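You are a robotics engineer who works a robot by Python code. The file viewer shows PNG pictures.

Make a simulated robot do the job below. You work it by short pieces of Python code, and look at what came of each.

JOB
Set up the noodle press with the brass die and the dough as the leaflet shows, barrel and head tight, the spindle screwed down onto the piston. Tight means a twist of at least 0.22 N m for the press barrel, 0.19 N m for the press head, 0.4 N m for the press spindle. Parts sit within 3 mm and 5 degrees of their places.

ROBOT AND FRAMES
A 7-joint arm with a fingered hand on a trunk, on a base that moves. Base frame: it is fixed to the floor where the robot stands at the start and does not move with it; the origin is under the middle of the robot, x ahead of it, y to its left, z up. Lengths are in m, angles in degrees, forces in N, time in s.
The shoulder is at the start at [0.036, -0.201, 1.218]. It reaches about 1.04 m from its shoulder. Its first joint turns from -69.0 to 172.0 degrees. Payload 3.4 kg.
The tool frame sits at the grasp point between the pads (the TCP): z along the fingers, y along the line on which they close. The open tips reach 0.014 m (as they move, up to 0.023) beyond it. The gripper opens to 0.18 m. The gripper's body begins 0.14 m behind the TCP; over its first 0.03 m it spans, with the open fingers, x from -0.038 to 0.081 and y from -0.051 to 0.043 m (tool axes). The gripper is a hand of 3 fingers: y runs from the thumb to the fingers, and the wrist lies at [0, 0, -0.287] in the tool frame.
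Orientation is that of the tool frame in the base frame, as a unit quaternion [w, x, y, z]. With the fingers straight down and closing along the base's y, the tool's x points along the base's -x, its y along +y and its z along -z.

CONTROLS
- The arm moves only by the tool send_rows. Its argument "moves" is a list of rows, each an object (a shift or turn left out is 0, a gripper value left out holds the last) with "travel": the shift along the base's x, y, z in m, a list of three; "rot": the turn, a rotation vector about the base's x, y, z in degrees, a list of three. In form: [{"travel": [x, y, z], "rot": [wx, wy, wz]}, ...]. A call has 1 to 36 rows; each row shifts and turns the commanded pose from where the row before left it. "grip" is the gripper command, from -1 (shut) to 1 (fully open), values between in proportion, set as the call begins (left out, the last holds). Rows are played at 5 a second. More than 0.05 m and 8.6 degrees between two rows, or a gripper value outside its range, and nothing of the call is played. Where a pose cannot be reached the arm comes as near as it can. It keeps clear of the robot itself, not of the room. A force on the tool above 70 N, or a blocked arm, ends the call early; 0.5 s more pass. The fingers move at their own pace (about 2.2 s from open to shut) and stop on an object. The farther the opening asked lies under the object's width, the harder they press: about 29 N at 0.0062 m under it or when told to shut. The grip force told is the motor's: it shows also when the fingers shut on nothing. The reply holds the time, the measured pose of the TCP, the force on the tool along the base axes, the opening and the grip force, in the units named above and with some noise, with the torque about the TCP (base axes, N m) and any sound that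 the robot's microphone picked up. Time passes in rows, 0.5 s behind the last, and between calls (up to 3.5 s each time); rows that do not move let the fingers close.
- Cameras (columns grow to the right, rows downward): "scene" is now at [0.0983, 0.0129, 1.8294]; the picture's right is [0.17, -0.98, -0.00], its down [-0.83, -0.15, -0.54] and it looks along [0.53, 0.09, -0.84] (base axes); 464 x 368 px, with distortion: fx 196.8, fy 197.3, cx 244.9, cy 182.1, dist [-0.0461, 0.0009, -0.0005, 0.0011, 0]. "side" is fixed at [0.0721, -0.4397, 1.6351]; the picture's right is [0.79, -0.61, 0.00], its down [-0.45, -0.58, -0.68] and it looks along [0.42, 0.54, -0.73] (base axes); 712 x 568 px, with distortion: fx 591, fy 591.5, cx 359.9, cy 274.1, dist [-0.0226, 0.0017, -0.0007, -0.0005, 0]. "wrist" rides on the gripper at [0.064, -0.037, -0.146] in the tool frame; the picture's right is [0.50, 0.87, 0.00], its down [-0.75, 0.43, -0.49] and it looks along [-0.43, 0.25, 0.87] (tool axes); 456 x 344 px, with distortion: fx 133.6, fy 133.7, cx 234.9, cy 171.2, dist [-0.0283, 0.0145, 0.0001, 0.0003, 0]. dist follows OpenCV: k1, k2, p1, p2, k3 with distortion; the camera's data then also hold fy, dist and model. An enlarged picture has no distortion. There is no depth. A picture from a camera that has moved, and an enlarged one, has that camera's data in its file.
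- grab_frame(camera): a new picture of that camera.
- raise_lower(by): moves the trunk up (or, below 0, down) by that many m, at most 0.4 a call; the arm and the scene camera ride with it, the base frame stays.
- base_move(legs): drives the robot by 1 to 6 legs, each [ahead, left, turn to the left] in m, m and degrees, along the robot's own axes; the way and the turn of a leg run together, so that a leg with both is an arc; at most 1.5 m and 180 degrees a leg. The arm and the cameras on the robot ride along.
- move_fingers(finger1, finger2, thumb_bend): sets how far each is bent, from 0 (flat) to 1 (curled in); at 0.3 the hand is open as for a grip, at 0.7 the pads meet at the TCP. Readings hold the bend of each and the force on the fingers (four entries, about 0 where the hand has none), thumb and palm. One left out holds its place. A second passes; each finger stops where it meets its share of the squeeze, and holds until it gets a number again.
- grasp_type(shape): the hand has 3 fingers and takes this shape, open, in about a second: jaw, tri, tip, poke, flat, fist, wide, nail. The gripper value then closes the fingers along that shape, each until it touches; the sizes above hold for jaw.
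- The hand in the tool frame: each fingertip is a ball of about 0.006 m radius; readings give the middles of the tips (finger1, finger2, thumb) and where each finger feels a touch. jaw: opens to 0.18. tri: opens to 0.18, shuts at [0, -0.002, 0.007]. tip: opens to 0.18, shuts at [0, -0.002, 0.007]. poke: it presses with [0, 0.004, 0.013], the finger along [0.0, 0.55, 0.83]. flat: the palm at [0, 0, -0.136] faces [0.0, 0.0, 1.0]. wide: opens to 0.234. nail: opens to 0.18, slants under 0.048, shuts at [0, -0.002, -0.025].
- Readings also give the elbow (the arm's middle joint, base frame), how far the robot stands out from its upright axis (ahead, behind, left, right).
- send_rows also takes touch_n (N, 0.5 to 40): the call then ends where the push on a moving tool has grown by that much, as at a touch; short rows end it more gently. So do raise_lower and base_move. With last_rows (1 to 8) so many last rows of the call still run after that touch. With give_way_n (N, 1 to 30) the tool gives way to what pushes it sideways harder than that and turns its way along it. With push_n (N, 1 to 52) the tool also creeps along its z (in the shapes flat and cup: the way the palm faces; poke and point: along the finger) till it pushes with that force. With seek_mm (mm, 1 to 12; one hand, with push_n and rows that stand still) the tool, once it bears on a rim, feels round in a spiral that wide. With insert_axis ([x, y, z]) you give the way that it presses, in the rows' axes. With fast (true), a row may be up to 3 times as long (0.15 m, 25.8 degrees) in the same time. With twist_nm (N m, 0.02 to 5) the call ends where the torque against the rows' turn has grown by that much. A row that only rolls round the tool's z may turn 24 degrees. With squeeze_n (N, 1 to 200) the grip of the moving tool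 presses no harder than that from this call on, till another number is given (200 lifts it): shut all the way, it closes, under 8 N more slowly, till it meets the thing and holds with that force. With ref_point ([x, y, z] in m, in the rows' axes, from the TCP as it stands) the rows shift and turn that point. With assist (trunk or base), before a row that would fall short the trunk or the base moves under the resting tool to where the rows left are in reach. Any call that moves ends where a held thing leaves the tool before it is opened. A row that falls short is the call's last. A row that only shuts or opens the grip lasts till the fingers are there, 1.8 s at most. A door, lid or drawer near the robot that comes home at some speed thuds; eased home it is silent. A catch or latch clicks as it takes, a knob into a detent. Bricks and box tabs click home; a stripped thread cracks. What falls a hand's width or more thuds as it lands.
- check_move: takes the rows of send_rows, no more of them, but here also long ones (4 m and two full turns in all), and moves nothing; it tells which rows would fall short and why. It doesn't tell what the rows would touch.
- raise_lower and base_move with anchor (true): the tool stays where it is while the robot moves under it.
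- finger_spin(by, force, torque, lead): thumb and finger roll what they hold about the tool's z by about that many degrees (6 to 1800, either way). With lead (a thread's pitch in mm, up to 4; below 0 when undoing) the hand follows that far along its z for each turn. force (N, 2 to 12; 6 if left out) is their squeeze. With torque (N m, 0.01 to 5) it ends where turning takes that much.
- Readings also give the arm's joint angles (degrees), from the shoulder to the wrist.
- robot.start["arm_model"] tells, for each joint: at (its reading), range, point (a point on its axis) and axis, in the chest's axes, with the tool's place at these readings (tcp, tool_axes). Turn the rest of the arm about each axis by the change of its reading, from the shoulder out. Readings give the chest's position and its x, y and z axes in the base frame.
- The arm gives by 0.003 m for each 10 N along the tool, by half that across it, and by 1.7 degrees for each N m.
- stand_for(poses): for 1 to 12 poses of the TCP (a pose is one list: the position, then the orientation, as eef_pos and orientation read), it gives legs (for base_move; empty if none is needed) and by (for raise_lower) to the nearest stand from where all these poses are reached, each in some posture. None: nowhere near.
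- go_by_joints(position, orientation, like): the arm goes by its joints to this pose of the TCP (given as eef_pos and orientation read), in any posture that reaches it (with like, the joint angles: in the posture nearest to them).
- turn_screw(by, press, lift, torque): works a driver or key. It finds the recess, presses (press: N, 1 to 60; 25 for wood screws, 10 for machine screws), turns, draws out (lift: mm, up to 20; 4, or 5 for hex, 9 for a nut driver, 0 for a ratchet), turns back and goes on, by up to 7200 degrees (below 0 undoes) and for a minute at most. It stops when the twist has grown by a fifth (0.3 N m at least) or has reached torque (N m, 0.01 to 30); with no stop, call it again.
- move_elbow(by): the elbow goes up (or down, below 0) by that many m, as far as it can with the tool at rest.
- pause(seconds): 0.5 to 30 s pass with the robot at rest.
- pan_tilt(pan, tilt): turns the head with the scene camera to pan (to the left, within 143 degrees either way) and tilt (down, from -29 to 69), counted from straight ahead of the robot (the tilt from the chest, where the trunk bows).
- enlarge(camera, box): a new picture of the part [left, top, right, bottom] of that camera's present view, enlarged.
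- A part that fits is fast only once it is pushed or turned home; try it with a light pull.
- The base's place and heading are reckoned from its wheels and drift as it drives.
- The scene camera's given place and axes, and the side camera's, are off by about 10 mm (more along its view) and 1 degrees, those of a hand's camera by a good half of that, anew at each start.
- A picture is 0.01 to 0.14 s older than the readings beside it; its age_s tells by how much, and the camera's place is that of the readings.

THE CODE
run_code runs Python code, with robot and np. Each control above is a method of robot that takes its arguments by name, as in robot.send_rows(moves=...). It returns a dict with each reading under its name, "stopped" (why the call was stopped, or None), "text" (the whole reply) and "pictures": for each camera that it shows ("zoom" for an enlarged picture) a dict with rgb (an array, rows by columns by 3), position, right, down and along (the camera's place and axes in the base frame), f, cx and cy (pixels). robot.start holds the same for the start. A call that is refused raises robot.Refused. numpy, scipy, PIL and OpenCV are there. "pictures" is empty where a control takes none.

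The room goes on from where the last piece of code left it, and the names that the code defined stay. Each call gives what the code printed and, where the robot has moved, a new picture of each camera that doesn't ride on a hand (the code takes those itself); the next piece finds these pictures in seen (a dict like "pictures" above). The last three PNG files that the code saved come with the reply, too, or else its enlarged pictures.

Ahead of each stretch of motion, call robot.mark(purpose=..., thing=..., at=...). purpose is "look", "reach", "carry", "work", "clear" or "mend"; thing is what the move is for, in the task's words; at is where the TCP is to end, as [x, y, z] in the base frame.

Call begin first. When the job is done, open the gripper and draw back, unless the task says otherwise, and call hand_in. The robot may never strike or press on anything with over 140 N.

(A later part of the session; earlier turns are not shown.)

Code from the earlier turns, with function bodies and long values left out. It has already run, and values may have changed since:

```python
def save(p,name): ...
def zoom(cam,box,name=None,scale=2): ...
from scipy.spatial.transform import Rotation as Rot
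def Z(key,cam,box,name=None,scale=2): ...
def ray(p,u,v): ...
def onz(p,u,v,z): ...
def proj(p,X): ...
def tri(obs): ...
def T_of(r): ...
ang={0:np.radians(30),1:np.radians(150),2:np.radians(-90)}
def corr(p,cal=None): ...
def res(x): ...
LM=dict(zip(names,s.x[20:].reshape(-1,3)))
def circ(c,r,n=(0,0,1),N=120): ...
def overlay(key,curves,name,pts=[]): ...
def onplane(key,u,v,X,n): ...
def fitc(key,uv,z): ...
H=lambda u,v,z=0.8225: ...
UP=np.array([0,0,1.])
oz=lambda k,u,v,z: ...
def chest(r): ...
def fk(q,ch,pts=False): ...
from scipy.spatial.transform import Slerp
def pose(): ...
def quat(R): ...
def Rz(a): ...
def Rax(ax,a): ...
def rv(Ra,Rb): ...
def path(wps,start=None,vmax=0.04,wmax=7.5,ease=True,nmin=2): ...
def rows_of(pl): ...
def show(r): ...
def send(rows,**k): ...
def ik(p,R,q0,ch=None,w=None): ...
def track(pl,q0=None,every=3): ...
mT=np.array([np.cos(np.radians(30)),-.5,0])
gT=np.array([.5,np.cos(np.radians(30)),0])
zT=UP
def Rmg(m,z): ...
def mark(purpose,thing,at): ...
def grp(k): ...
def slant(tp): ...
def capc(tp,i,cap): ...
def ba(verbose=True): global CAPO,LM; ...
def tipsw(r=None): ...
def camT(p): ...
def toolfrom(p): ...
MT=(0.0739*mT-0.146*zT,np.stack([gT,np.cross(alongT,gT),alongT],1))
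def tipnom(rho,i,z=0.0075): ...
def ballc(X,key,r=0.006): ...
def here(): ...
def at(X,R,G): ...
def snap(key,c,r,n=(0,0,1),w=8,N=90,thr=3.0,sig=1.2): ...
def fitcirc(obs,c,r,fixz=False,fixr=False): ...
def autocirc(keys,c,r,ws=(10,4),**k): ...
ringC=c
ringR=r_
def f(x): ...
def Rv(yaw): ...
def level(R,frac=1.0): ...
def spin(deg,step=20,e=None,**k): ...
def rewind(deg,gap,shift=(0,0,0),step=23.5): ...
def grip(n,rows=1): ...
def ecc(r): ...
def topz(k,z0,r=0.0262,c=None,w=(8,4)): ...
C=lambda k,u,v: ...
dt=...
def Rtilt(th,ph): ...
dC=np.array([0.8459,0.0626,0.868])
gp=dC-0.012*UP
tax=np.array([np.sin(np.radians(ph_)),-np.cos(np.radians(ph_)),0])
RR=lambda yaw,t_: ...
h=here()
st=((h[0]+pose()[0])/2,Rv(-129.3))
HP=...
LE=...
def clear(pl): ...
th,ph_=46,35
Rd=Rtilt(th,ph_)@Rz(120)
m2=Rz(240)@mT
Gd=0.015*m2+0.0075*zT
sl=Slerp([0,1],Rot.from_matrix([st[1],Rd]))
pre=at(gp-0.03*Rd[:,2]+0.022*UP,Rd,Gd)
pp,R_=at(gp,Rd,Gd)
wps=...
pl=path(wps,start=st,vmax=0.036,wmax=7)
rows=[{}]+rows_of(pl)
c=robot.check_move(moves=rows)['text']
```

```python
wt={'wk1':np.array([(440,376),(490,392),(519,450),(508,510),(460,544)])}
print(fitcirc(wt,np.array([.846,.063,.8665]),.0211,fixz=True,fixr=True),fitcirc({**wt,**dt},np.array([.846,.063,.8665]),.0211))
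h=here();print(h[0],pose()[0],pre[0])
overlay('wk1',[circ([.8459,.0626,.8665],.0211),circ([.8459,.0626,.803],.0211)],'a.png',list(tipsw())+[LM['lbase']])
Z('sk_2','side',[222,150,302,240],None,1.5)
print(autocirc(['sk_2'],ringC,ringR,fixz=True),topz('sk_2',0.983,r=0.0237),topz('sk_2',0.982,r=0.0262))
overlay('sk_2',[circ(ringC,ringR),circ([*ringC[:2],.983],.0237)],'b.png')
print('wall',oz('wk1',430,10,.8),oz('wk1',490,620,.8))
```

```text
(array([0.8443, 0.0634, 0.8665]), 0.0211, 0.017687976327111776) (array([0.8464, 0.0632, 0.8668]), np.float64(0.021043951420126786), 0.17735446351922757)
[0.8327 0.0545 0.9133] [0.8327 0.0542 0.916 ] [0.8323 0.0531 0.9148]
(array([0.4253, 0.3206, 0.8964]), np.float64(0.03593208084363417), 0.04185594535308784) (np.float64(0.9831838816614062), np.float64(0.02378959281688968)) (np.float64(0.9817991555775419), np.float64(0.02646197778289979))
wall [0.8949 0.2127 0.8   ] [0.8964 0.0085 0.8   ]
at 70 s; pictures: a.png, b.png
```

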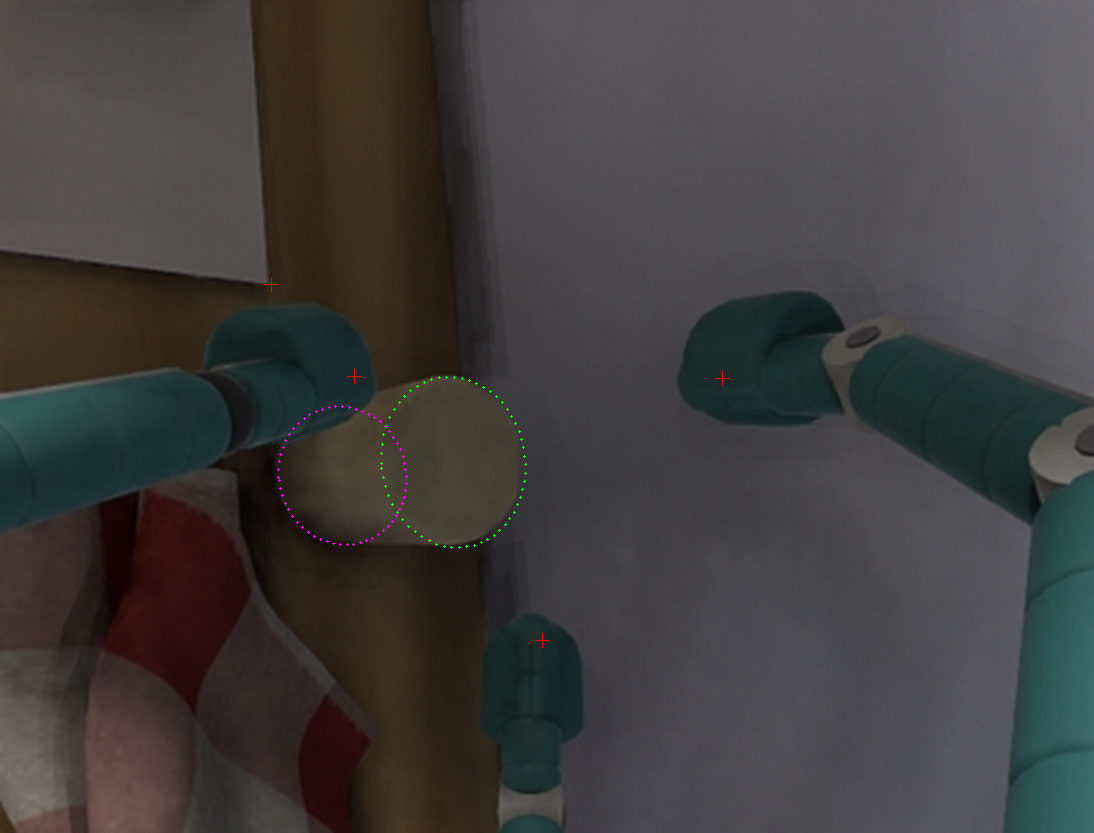

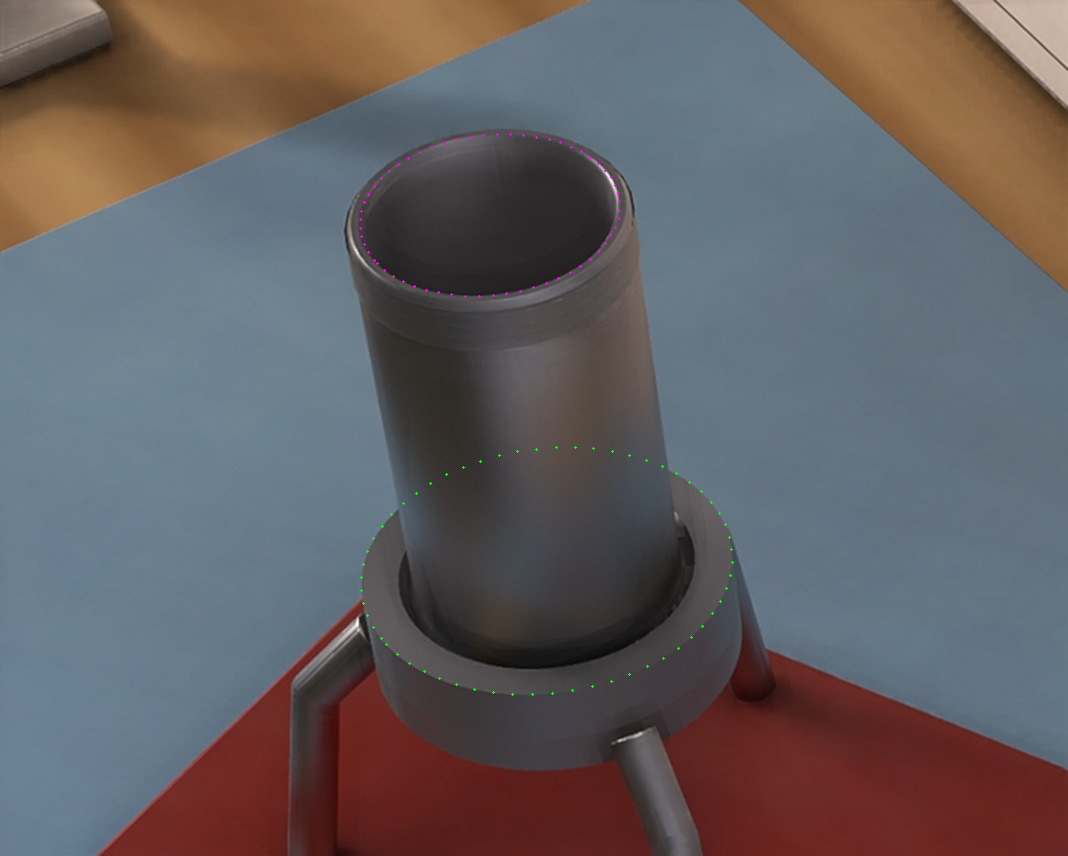

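```python
gp=np.array([0.8450,0.0631,0.8555])
Gd=0.0145*m2+0.0075*zT
tg=at(gp,Rd,Gd)
pl=path([tg],start=(h[0],Rd),vmax=0.012)
mark('reach','dough',tg[0])
r=send(rows_of(pl),touch_n=4,squeeze_n=10)
Z('wk2','wrist',[175,100,295,210],None,2.4)
overlay('wk2',[circ([.8447,.0633,.8665],.0211)],'a.png',list(tipsw()))
h=here();print(h[0],tg[0])
if r['stopped'] is None:
    r=show(robot.move_fingers(finger2=0.62,thumb_bend=0.62));print(r['bend'],r['fingertips'],r.get('touch'))
    Z('wk3','wrist',[175,100,295,210],'b.png',2.4)
```

```text
t 72.2 stop: None | p [0.8499 0.0646 0.8718] z [ 0.589  0.412 -0.695] yaw -123.7 | F [-0.2, 0.6, 0.5] T [0.02, 0.01, 0.0] | gap 0.0692 0.0 ff [0.1, 0.0, 0.1, 0.0, 0.0, 0.1] | q [79.6, 16.1, -86.6, 49.9, -99.2, 35.3, -120.3]
[0.8492 0.065  0.871 ] [0.8488 0.0658 0.8711]
t 73.6 stop: None | p [0.8497 0.0647 0.8718] z [ 0.589  0.412 -0.695] yaw -123.7 | F [0.0, -0.4, 0.5] T [0.04, 0.0, 0.0] | gap 0.0444 5.8 ff [0.0, 5.4, 0.0, 0.0, 5.8, 0.0] | q [79.6, 16.1, -86.6, 49.9, -99.2, 35.3, -120.4]
[0.55, 0.6, 0.62] [[0.0348, 0.0197, 0.0076], [-0.0228, 0.0143, 0.0094], [0.0001, -0.0287, 0.0093]] [None, [-0.022, 0.0118, 0.0098], [-0.002, -0.0234, 0.009]]
at 74 s; pictures: scene, side, a.png, b.png
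```

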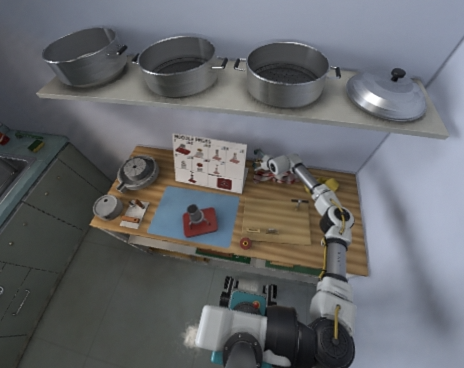

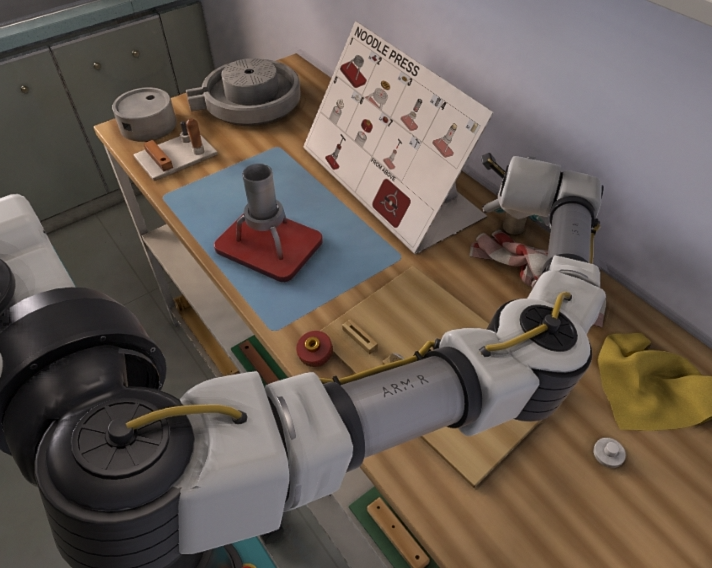

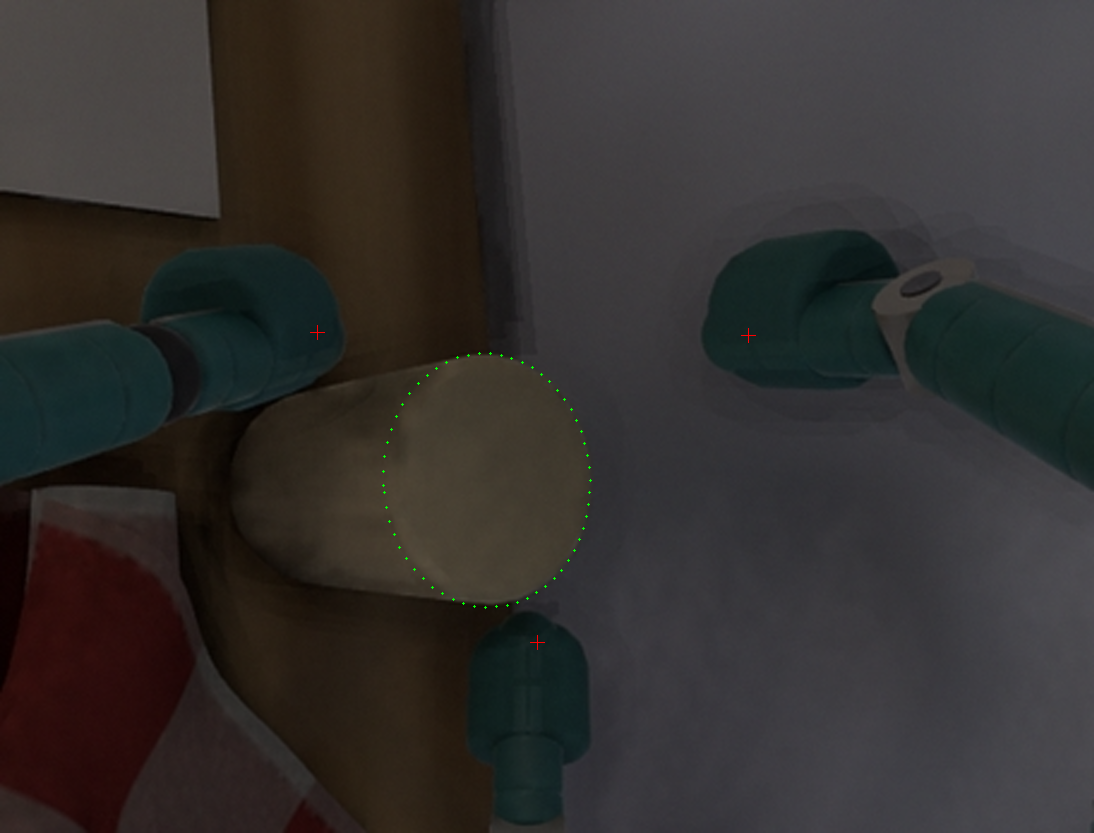

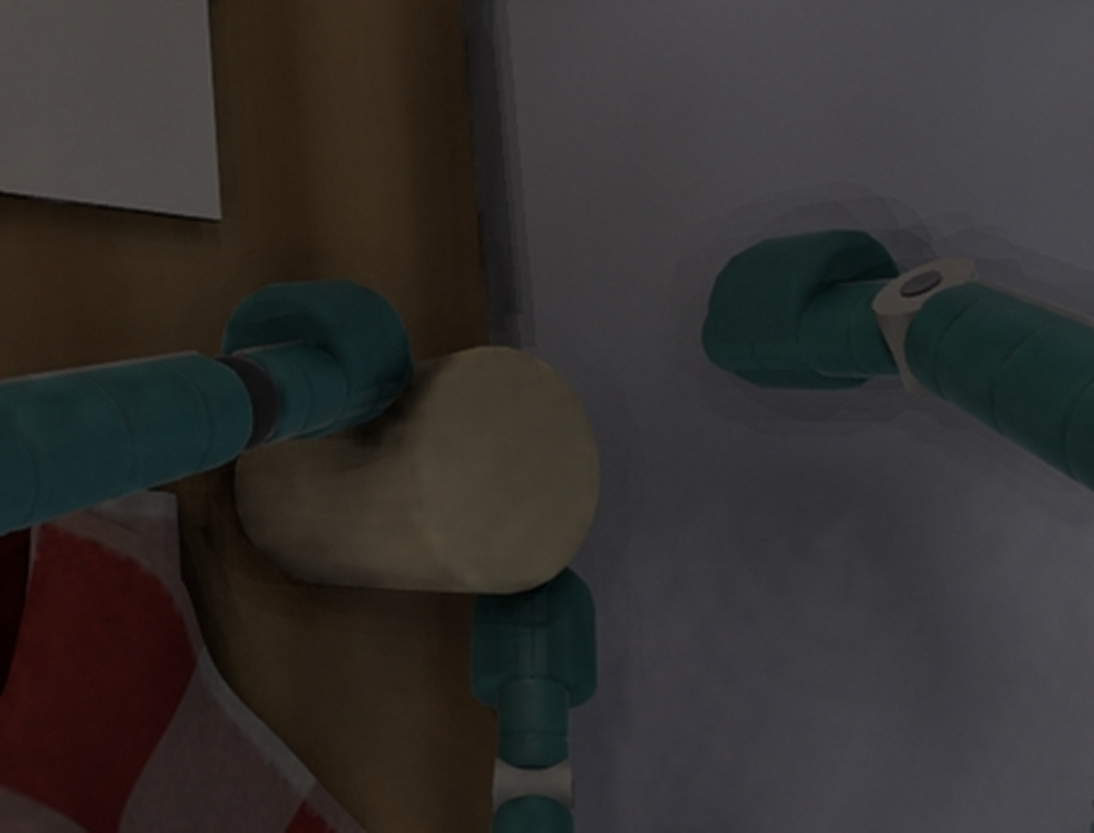

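```python
h=here();st=((h[0]+pose()[0])/2,Rd)
g0=st[0]+Rd@Gd
barTop=np.array([ringC[0],ringC[1]-0.0001,0.9831])
Re=Rz(50)@Rd
hov=barTop+[0,0,0.0545+0.014]
wps=[at(g0+[-0.003,-0.002,0.05],Rd,Gd),at(g0+[-0.05,-0.025,0.13],Rz(3)@Rd,Gd),at([0.60,0.10,1.05],Rz(25)@Rd,Gd),at(hov+[0.015,-0.03,0.015],Rz(47)@Rd,Gd),at(hov,Re,Gd)]
pl=path(wps,start=st,vmax=0.03,wmax=6);print(len(pl),'leaflet clearance',clear(pl));q=track(pl,every=4)
rows=rows_of(pl)
c=robot.check_move(moves=rows)['text'];print(c)
```

```text
25 leaflet clearance 0.05162799260450435
0 [  79.   15.  -86.   48.  -98.   35. -123.] elbow [ 0.41 -0.27  1.13] wrist [ 0.68 -0.05  1.07]  
4 [  86.   21.  -86.   59.  -98.   42. -118.] elbow [ 0.41 -0.31  1.18] wrist [ 0.67 -0.07  1.16]  
8 [  91.   31.  -84.   78.  -95.   48. -117.] elbow [ 0.38 -0.38  1.21] wrist [ 0.6  -0.1   1.23]  
12 [  93.   36.  -83.   95.  -92.   51. -116.] elbow [ 0.37 -0.4   1.22] wrist [ 0.52 -0.08  1.26]  
16 [  94.   32.  -82.  103.  -91.   52. -115.] elbow [ 0.38 -0.38  1.23] wrist [ 0.46 -0.04  1.27]  
20 [  95.   20.  -82.  102.  -91.   52. -114.] elbow [ 0.41 -0.31  1.24] wrist [0.42 0.05 1.28]  
24 [  94.    9.  -83.   96.  -90.   51. -118.] elbow [ 0.42 -0.23  1.23] wrist [0.41 0.12 1.27]  
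every row is in reach
fingertips at the last pose, as now bent (base frame): [[0.429, 0.358, 1.092], [0.45, 0.32, 1.052], [0.401, 0.324, 1.052]]
at 74 s; pictures: scene, side
```

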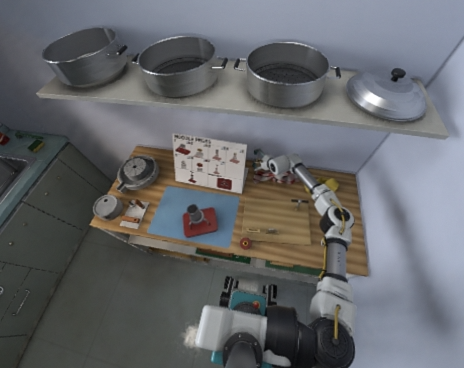

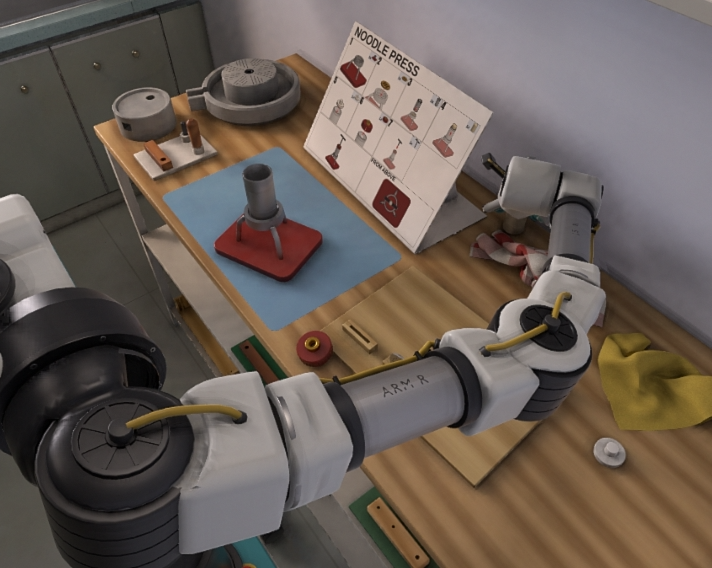

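```python
mark('carry','dough',at(barTop+[0,0,0.008],Re,Gd)[0])
r=send(rows);print(r['bend'],r['fingertips'],r.get('touch'))
Z('wl1','wrist',[160,95,290,215],'a.png',2.4)
Z('sl_1','side',[205,110,305,210],'b.png',1.5)
Z('cl_1','scene',[170,180,220,228],'c.png',2)
```

```text
t 79.1 stop: None | p [0.4241 0.323  1.0672] z [ 0.065  0.718 -0.693] yaw -73.8 | F [-0.1, 0.1, -0.7] T [0.0, 0.04, -0.01] | gap 0.0439 6.4 ff [0.0, 5.8, 0.0, 0.0, 5.7, 0.0] | q [94.4, 9.8, -83.3, 97.1, -90.4, 50.6, -116.1]
[0.55, 0.6, 0.62] [[0.0348, 0.0197, 0.0076], [-0.0249, 0.0154, 0.0088], [0.0002, -0.0265, 0.0083]] [None, [-0.0225, 0.0122, 0.0102], [-0.0022, -0.0238, 0.0081]]
at 79 s; pictures: scene, side, a.png, b.png, c.png
```

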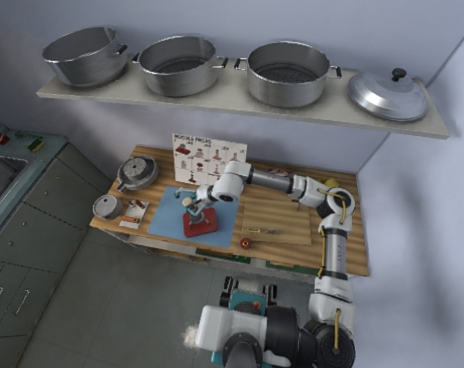

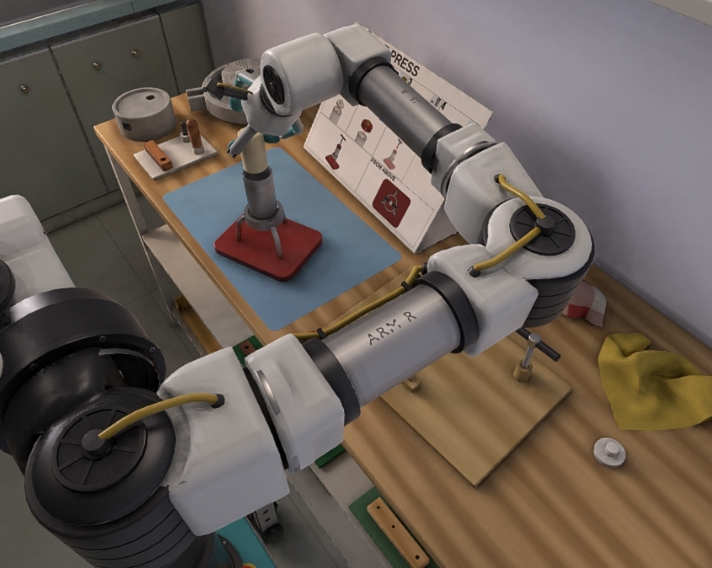

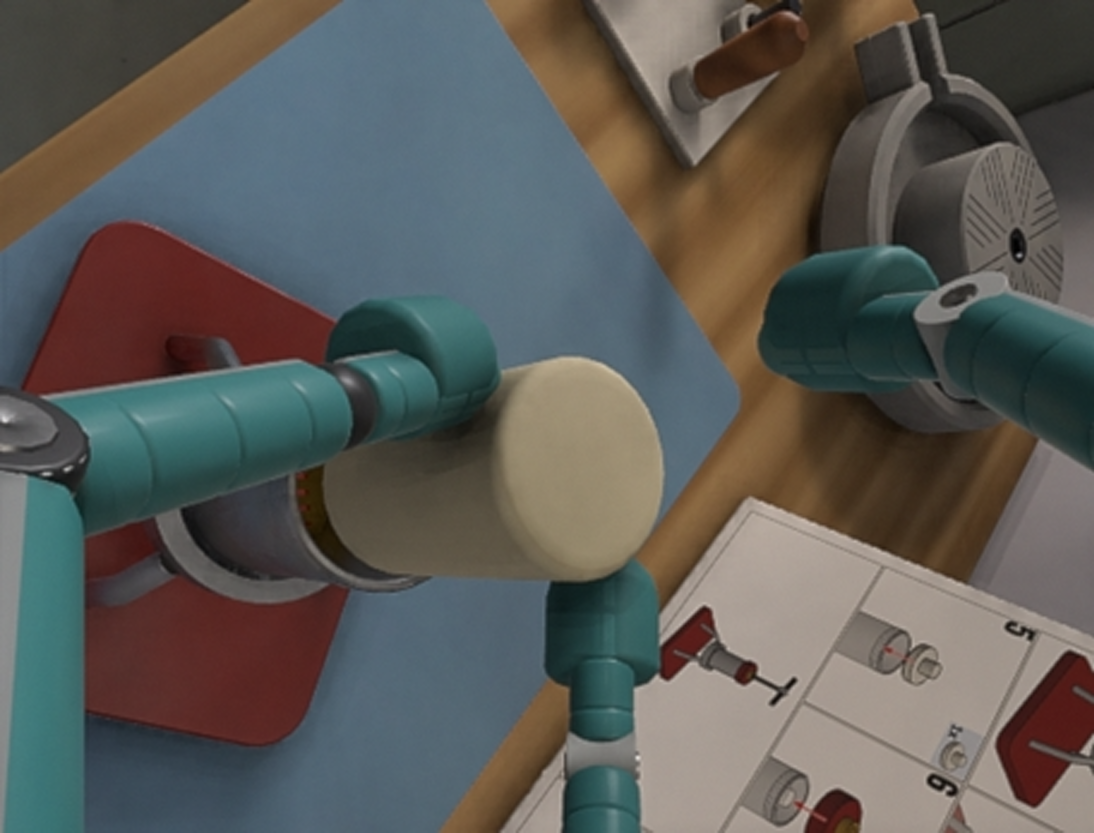

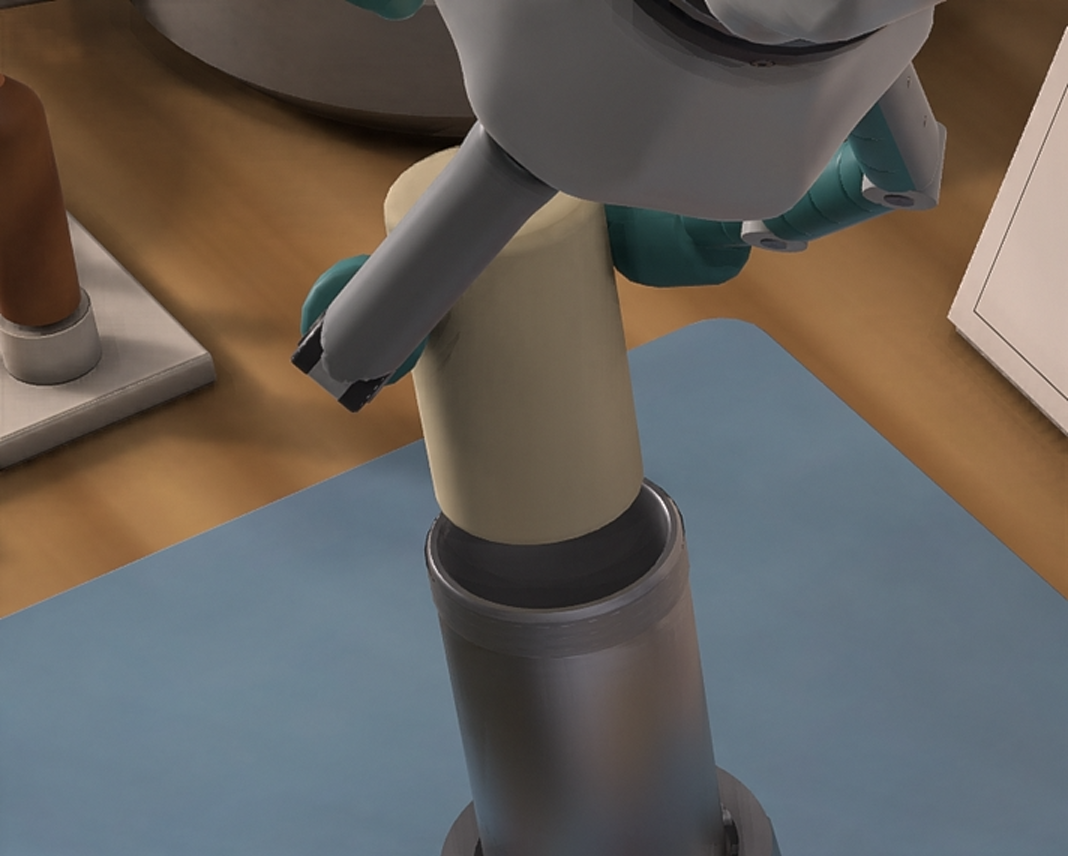

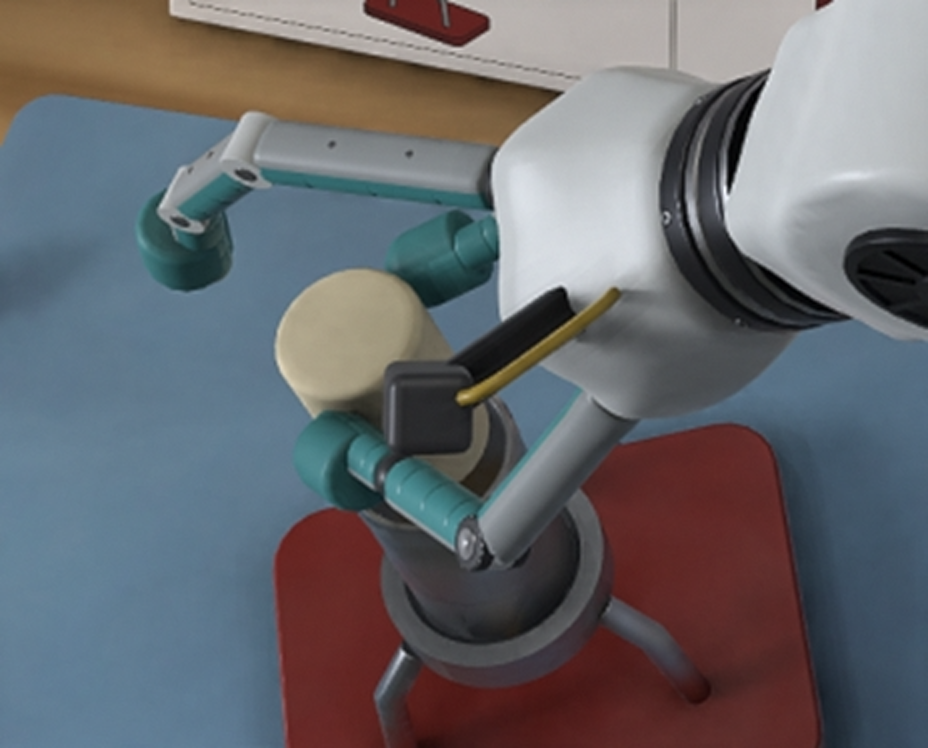

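```python
tp_={'wl1':np.array([(570,356),(630,380),(663,470),(640,545),(570,581)]),'sl_1':np.array([(384,215),(405,170),(450,148)]),'cl_1':np.array([(276,345),(305,288),(355,269),(400,280)])}
bt_={'wl1':np.array([(323,470),(335,525),(365,560)]),'sl_1':np.array([(440,508),(480,536),(535,545),(600,528),(641,485)]),'cl_1':np.array([(489,430),(478,465),(462,480)])}
ct,rt,e=fitcirc(tp_,np.array([.425,.321,1.062]),.0208,fixr=True);print(ct,e)
cb,rb,e=fitcirc(bt_,np.array([.425,.321,0.999]),.0208,fixr=True);print(cb,e)
cb,rb,e=fitcirc(bt_,np.array([.425,.321,ct[2]-0.0645]),.0208,fixr=True,fixz=True);print(cb,e)
for k,n in [('wl1','a.png'),('sl_1','b.png')]: overlay(k,[circ(ct,.0208),circ(cb,.0208),circ(barTop,.0237)],n)
h=here();print(h[0]+h[1]@Gd)
```

```text
[0.4244 0.3229 1.0626] 0.17768638365041334
[0.4233 0.3193 0.9987] 0.06829933531794785
[0.4235 0.3199 0.9981] 0.1340158676652048
[0.4245 0.3198 1.0519]
at 79 s; pictures: a.png, b.png
```

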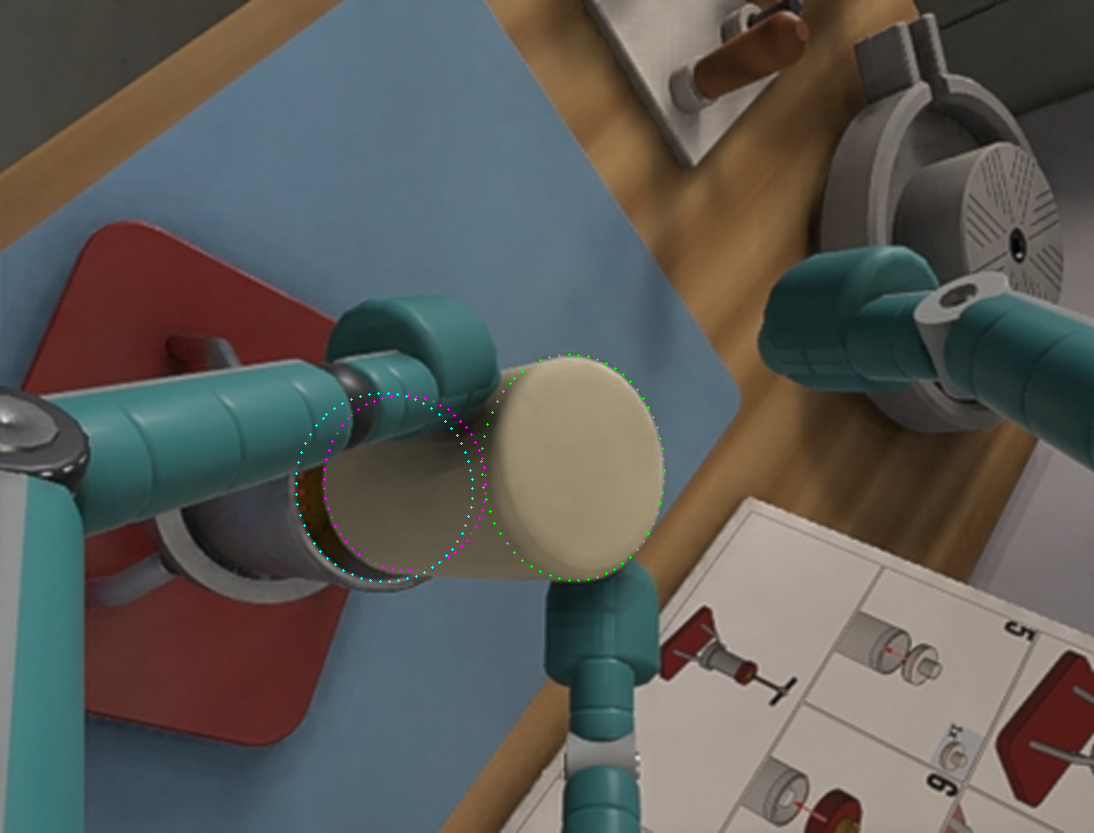

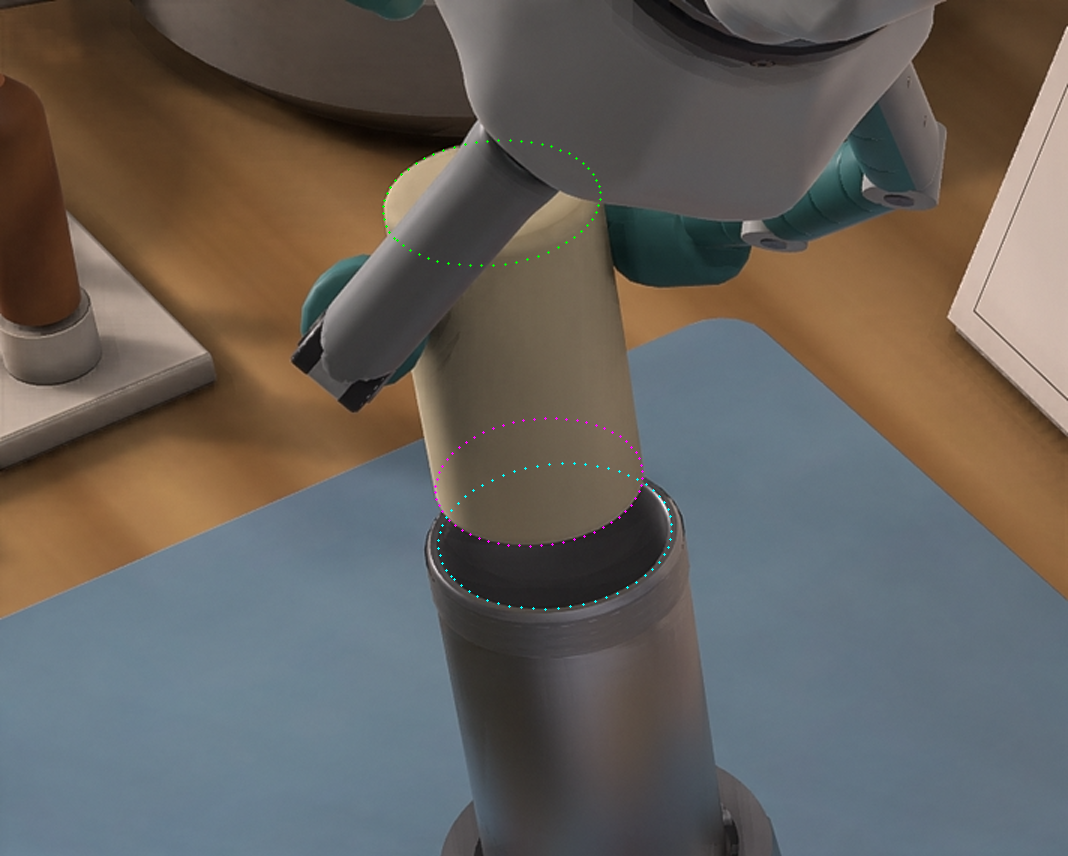

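```python
cb=np.array([0.4235,0.3197,0.9983]);axd=(ct-cb)/np.linalg.norm(ct-cb);mid=(ct+cb)/2
Gm=h[1].T@(mid-h[0])
ax=np.cross(axd,UP);Rl=Rot.from_rotvec(ax).as_matrix()@h[1]
p1=at([barTop[0],barTop[1],mid[2]-0.010],Rl,Gm);p2=at([barTop[0],barTop[1],mid[2]-0.0615],Rl,Gm)
rows=rows_of(path([p1],start=h,vmax=0.004,wmax=1.5,ease=False))+rows_of(path([p2],start=p1,vmax=0.005,ease=False))
mark('carry','dough',p2[0])
r=send(rows,touch_n=3);print(r['fingertips']);print(tipsw())
Z('wl2','wrist',[160,95,290,215],'a.png',2.4)
Z('sl_2','side',[205,125,305,225],'b.png',1.5)
```

```text
t 82.7 stop: None | p [0.4272 0.3212 1.0086] z [ 0.071  0.753 -0.655] yaw -74.8 | F [0.1, -0.4, 0.2] T [0.01, -0.01, 0.02] | gap 0.0439 6.4 ff [0.0, 6.6, 0.0, 0.0, 5.8, 0.0] | q [88.0, 11.8, -86.7, 99.2, -97.5, 44.0, -116.3]
[[0.0348, 0.0197, 0.0076], [-0.0249, 0.0154, 0.0088], [0.0002, -0.0265, 0.0083]]
[[0.4299 0.353  1.0339]
 [0.4526 0.3163 0.9923]
 [0.404  0.3211 0.9933]]
at 83 s; pictures: scene, side, a.png, b.png
```

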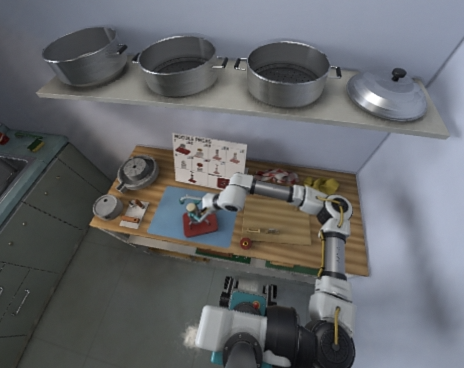

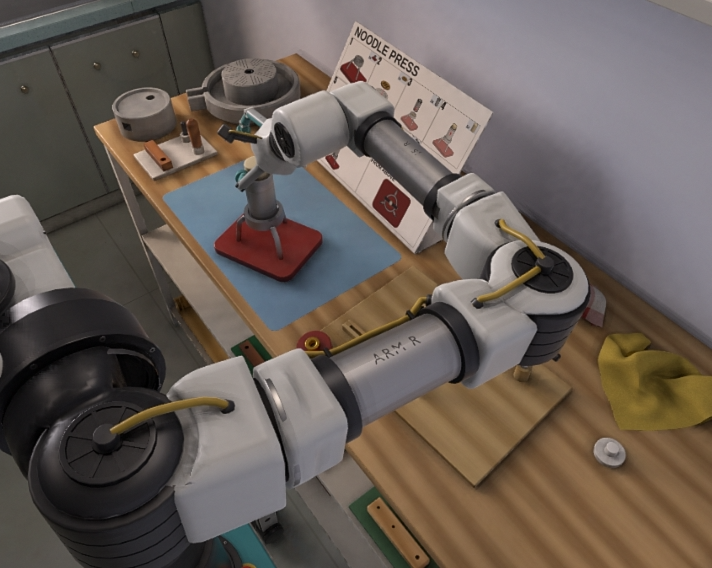

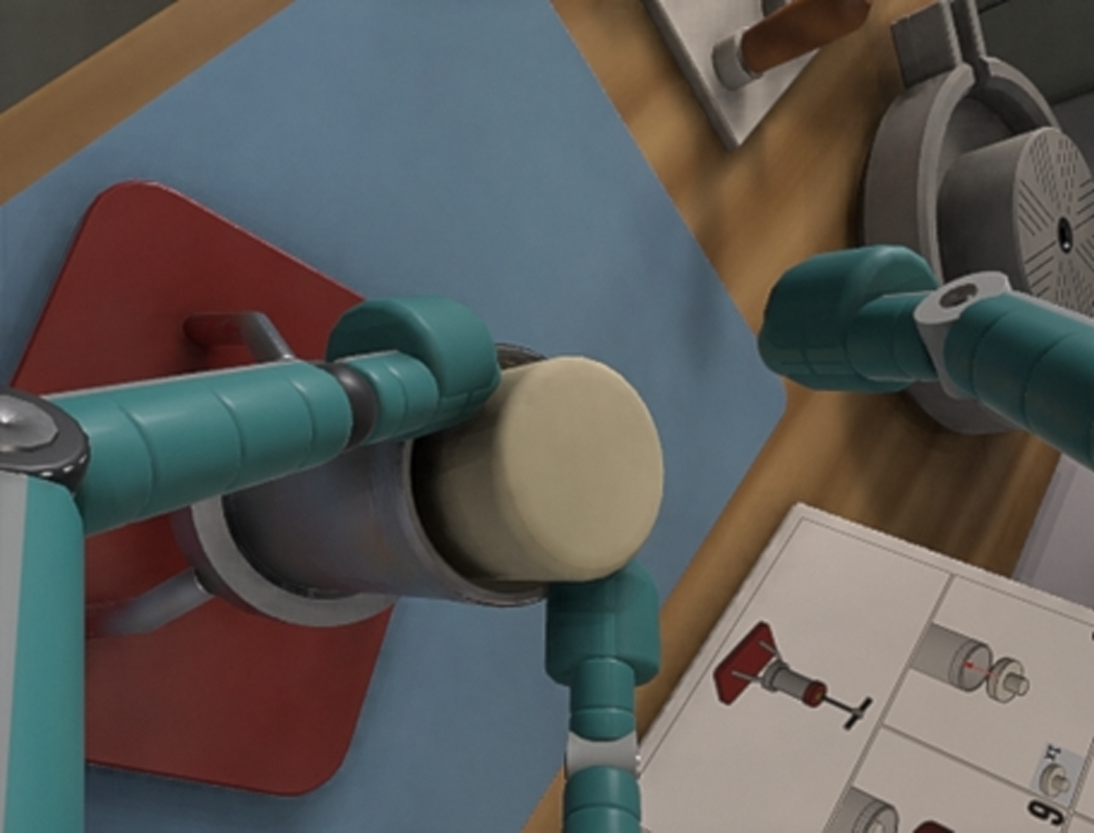

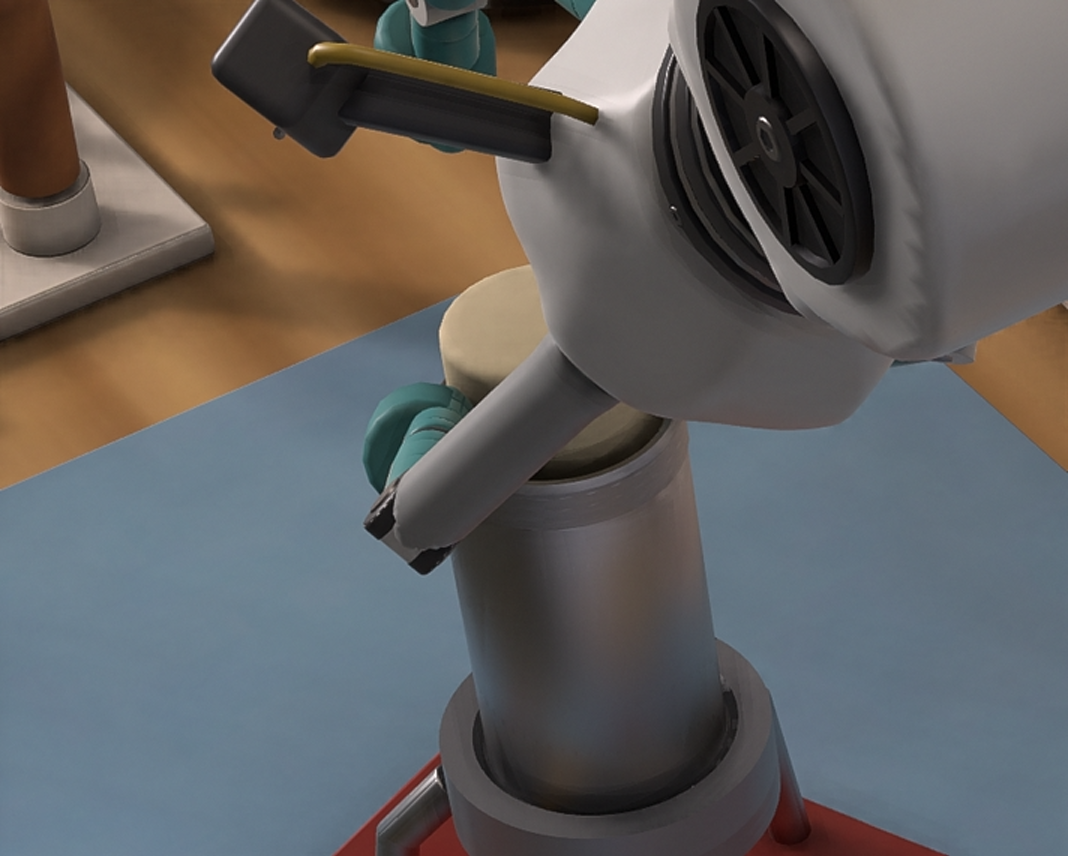

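```python
mark('clear','dough',pose()[0])
r=send([{}],grip=0.060/0.09-1);print([l for l in r['text'].split('\n') if 'sound' in l or 'hear' in l])
Z('wl3','wrist',[175,115,275,205],'a.png',2.4)
Z('cl_3','scene',[178,190,212,222],'b.png',2)
Z('sp_1','side',[580,425,640,480],'c.png',1.3)
Z('cp_1','scene',[314,200,340,224],None,2)
```

```text
t 84.5 stop: None | p [0.4268 0.3221 1.0068] z [ 0.073  0.752 -0.656] yaw -74.9 | F [0.3, -0.1, 0.0] T [0.04, 0.01, -0.03] | gap 0.0609 0.0 ff [0.1, 0.1, 0.0, 0.1, 0.0, 0.0] | q [87.9, 11.8, -86.8, 99.1, -97.5, 43.9, -116.4]
[]
at 85 s; pictures: scene, side, a.png, b.png, c.png
```

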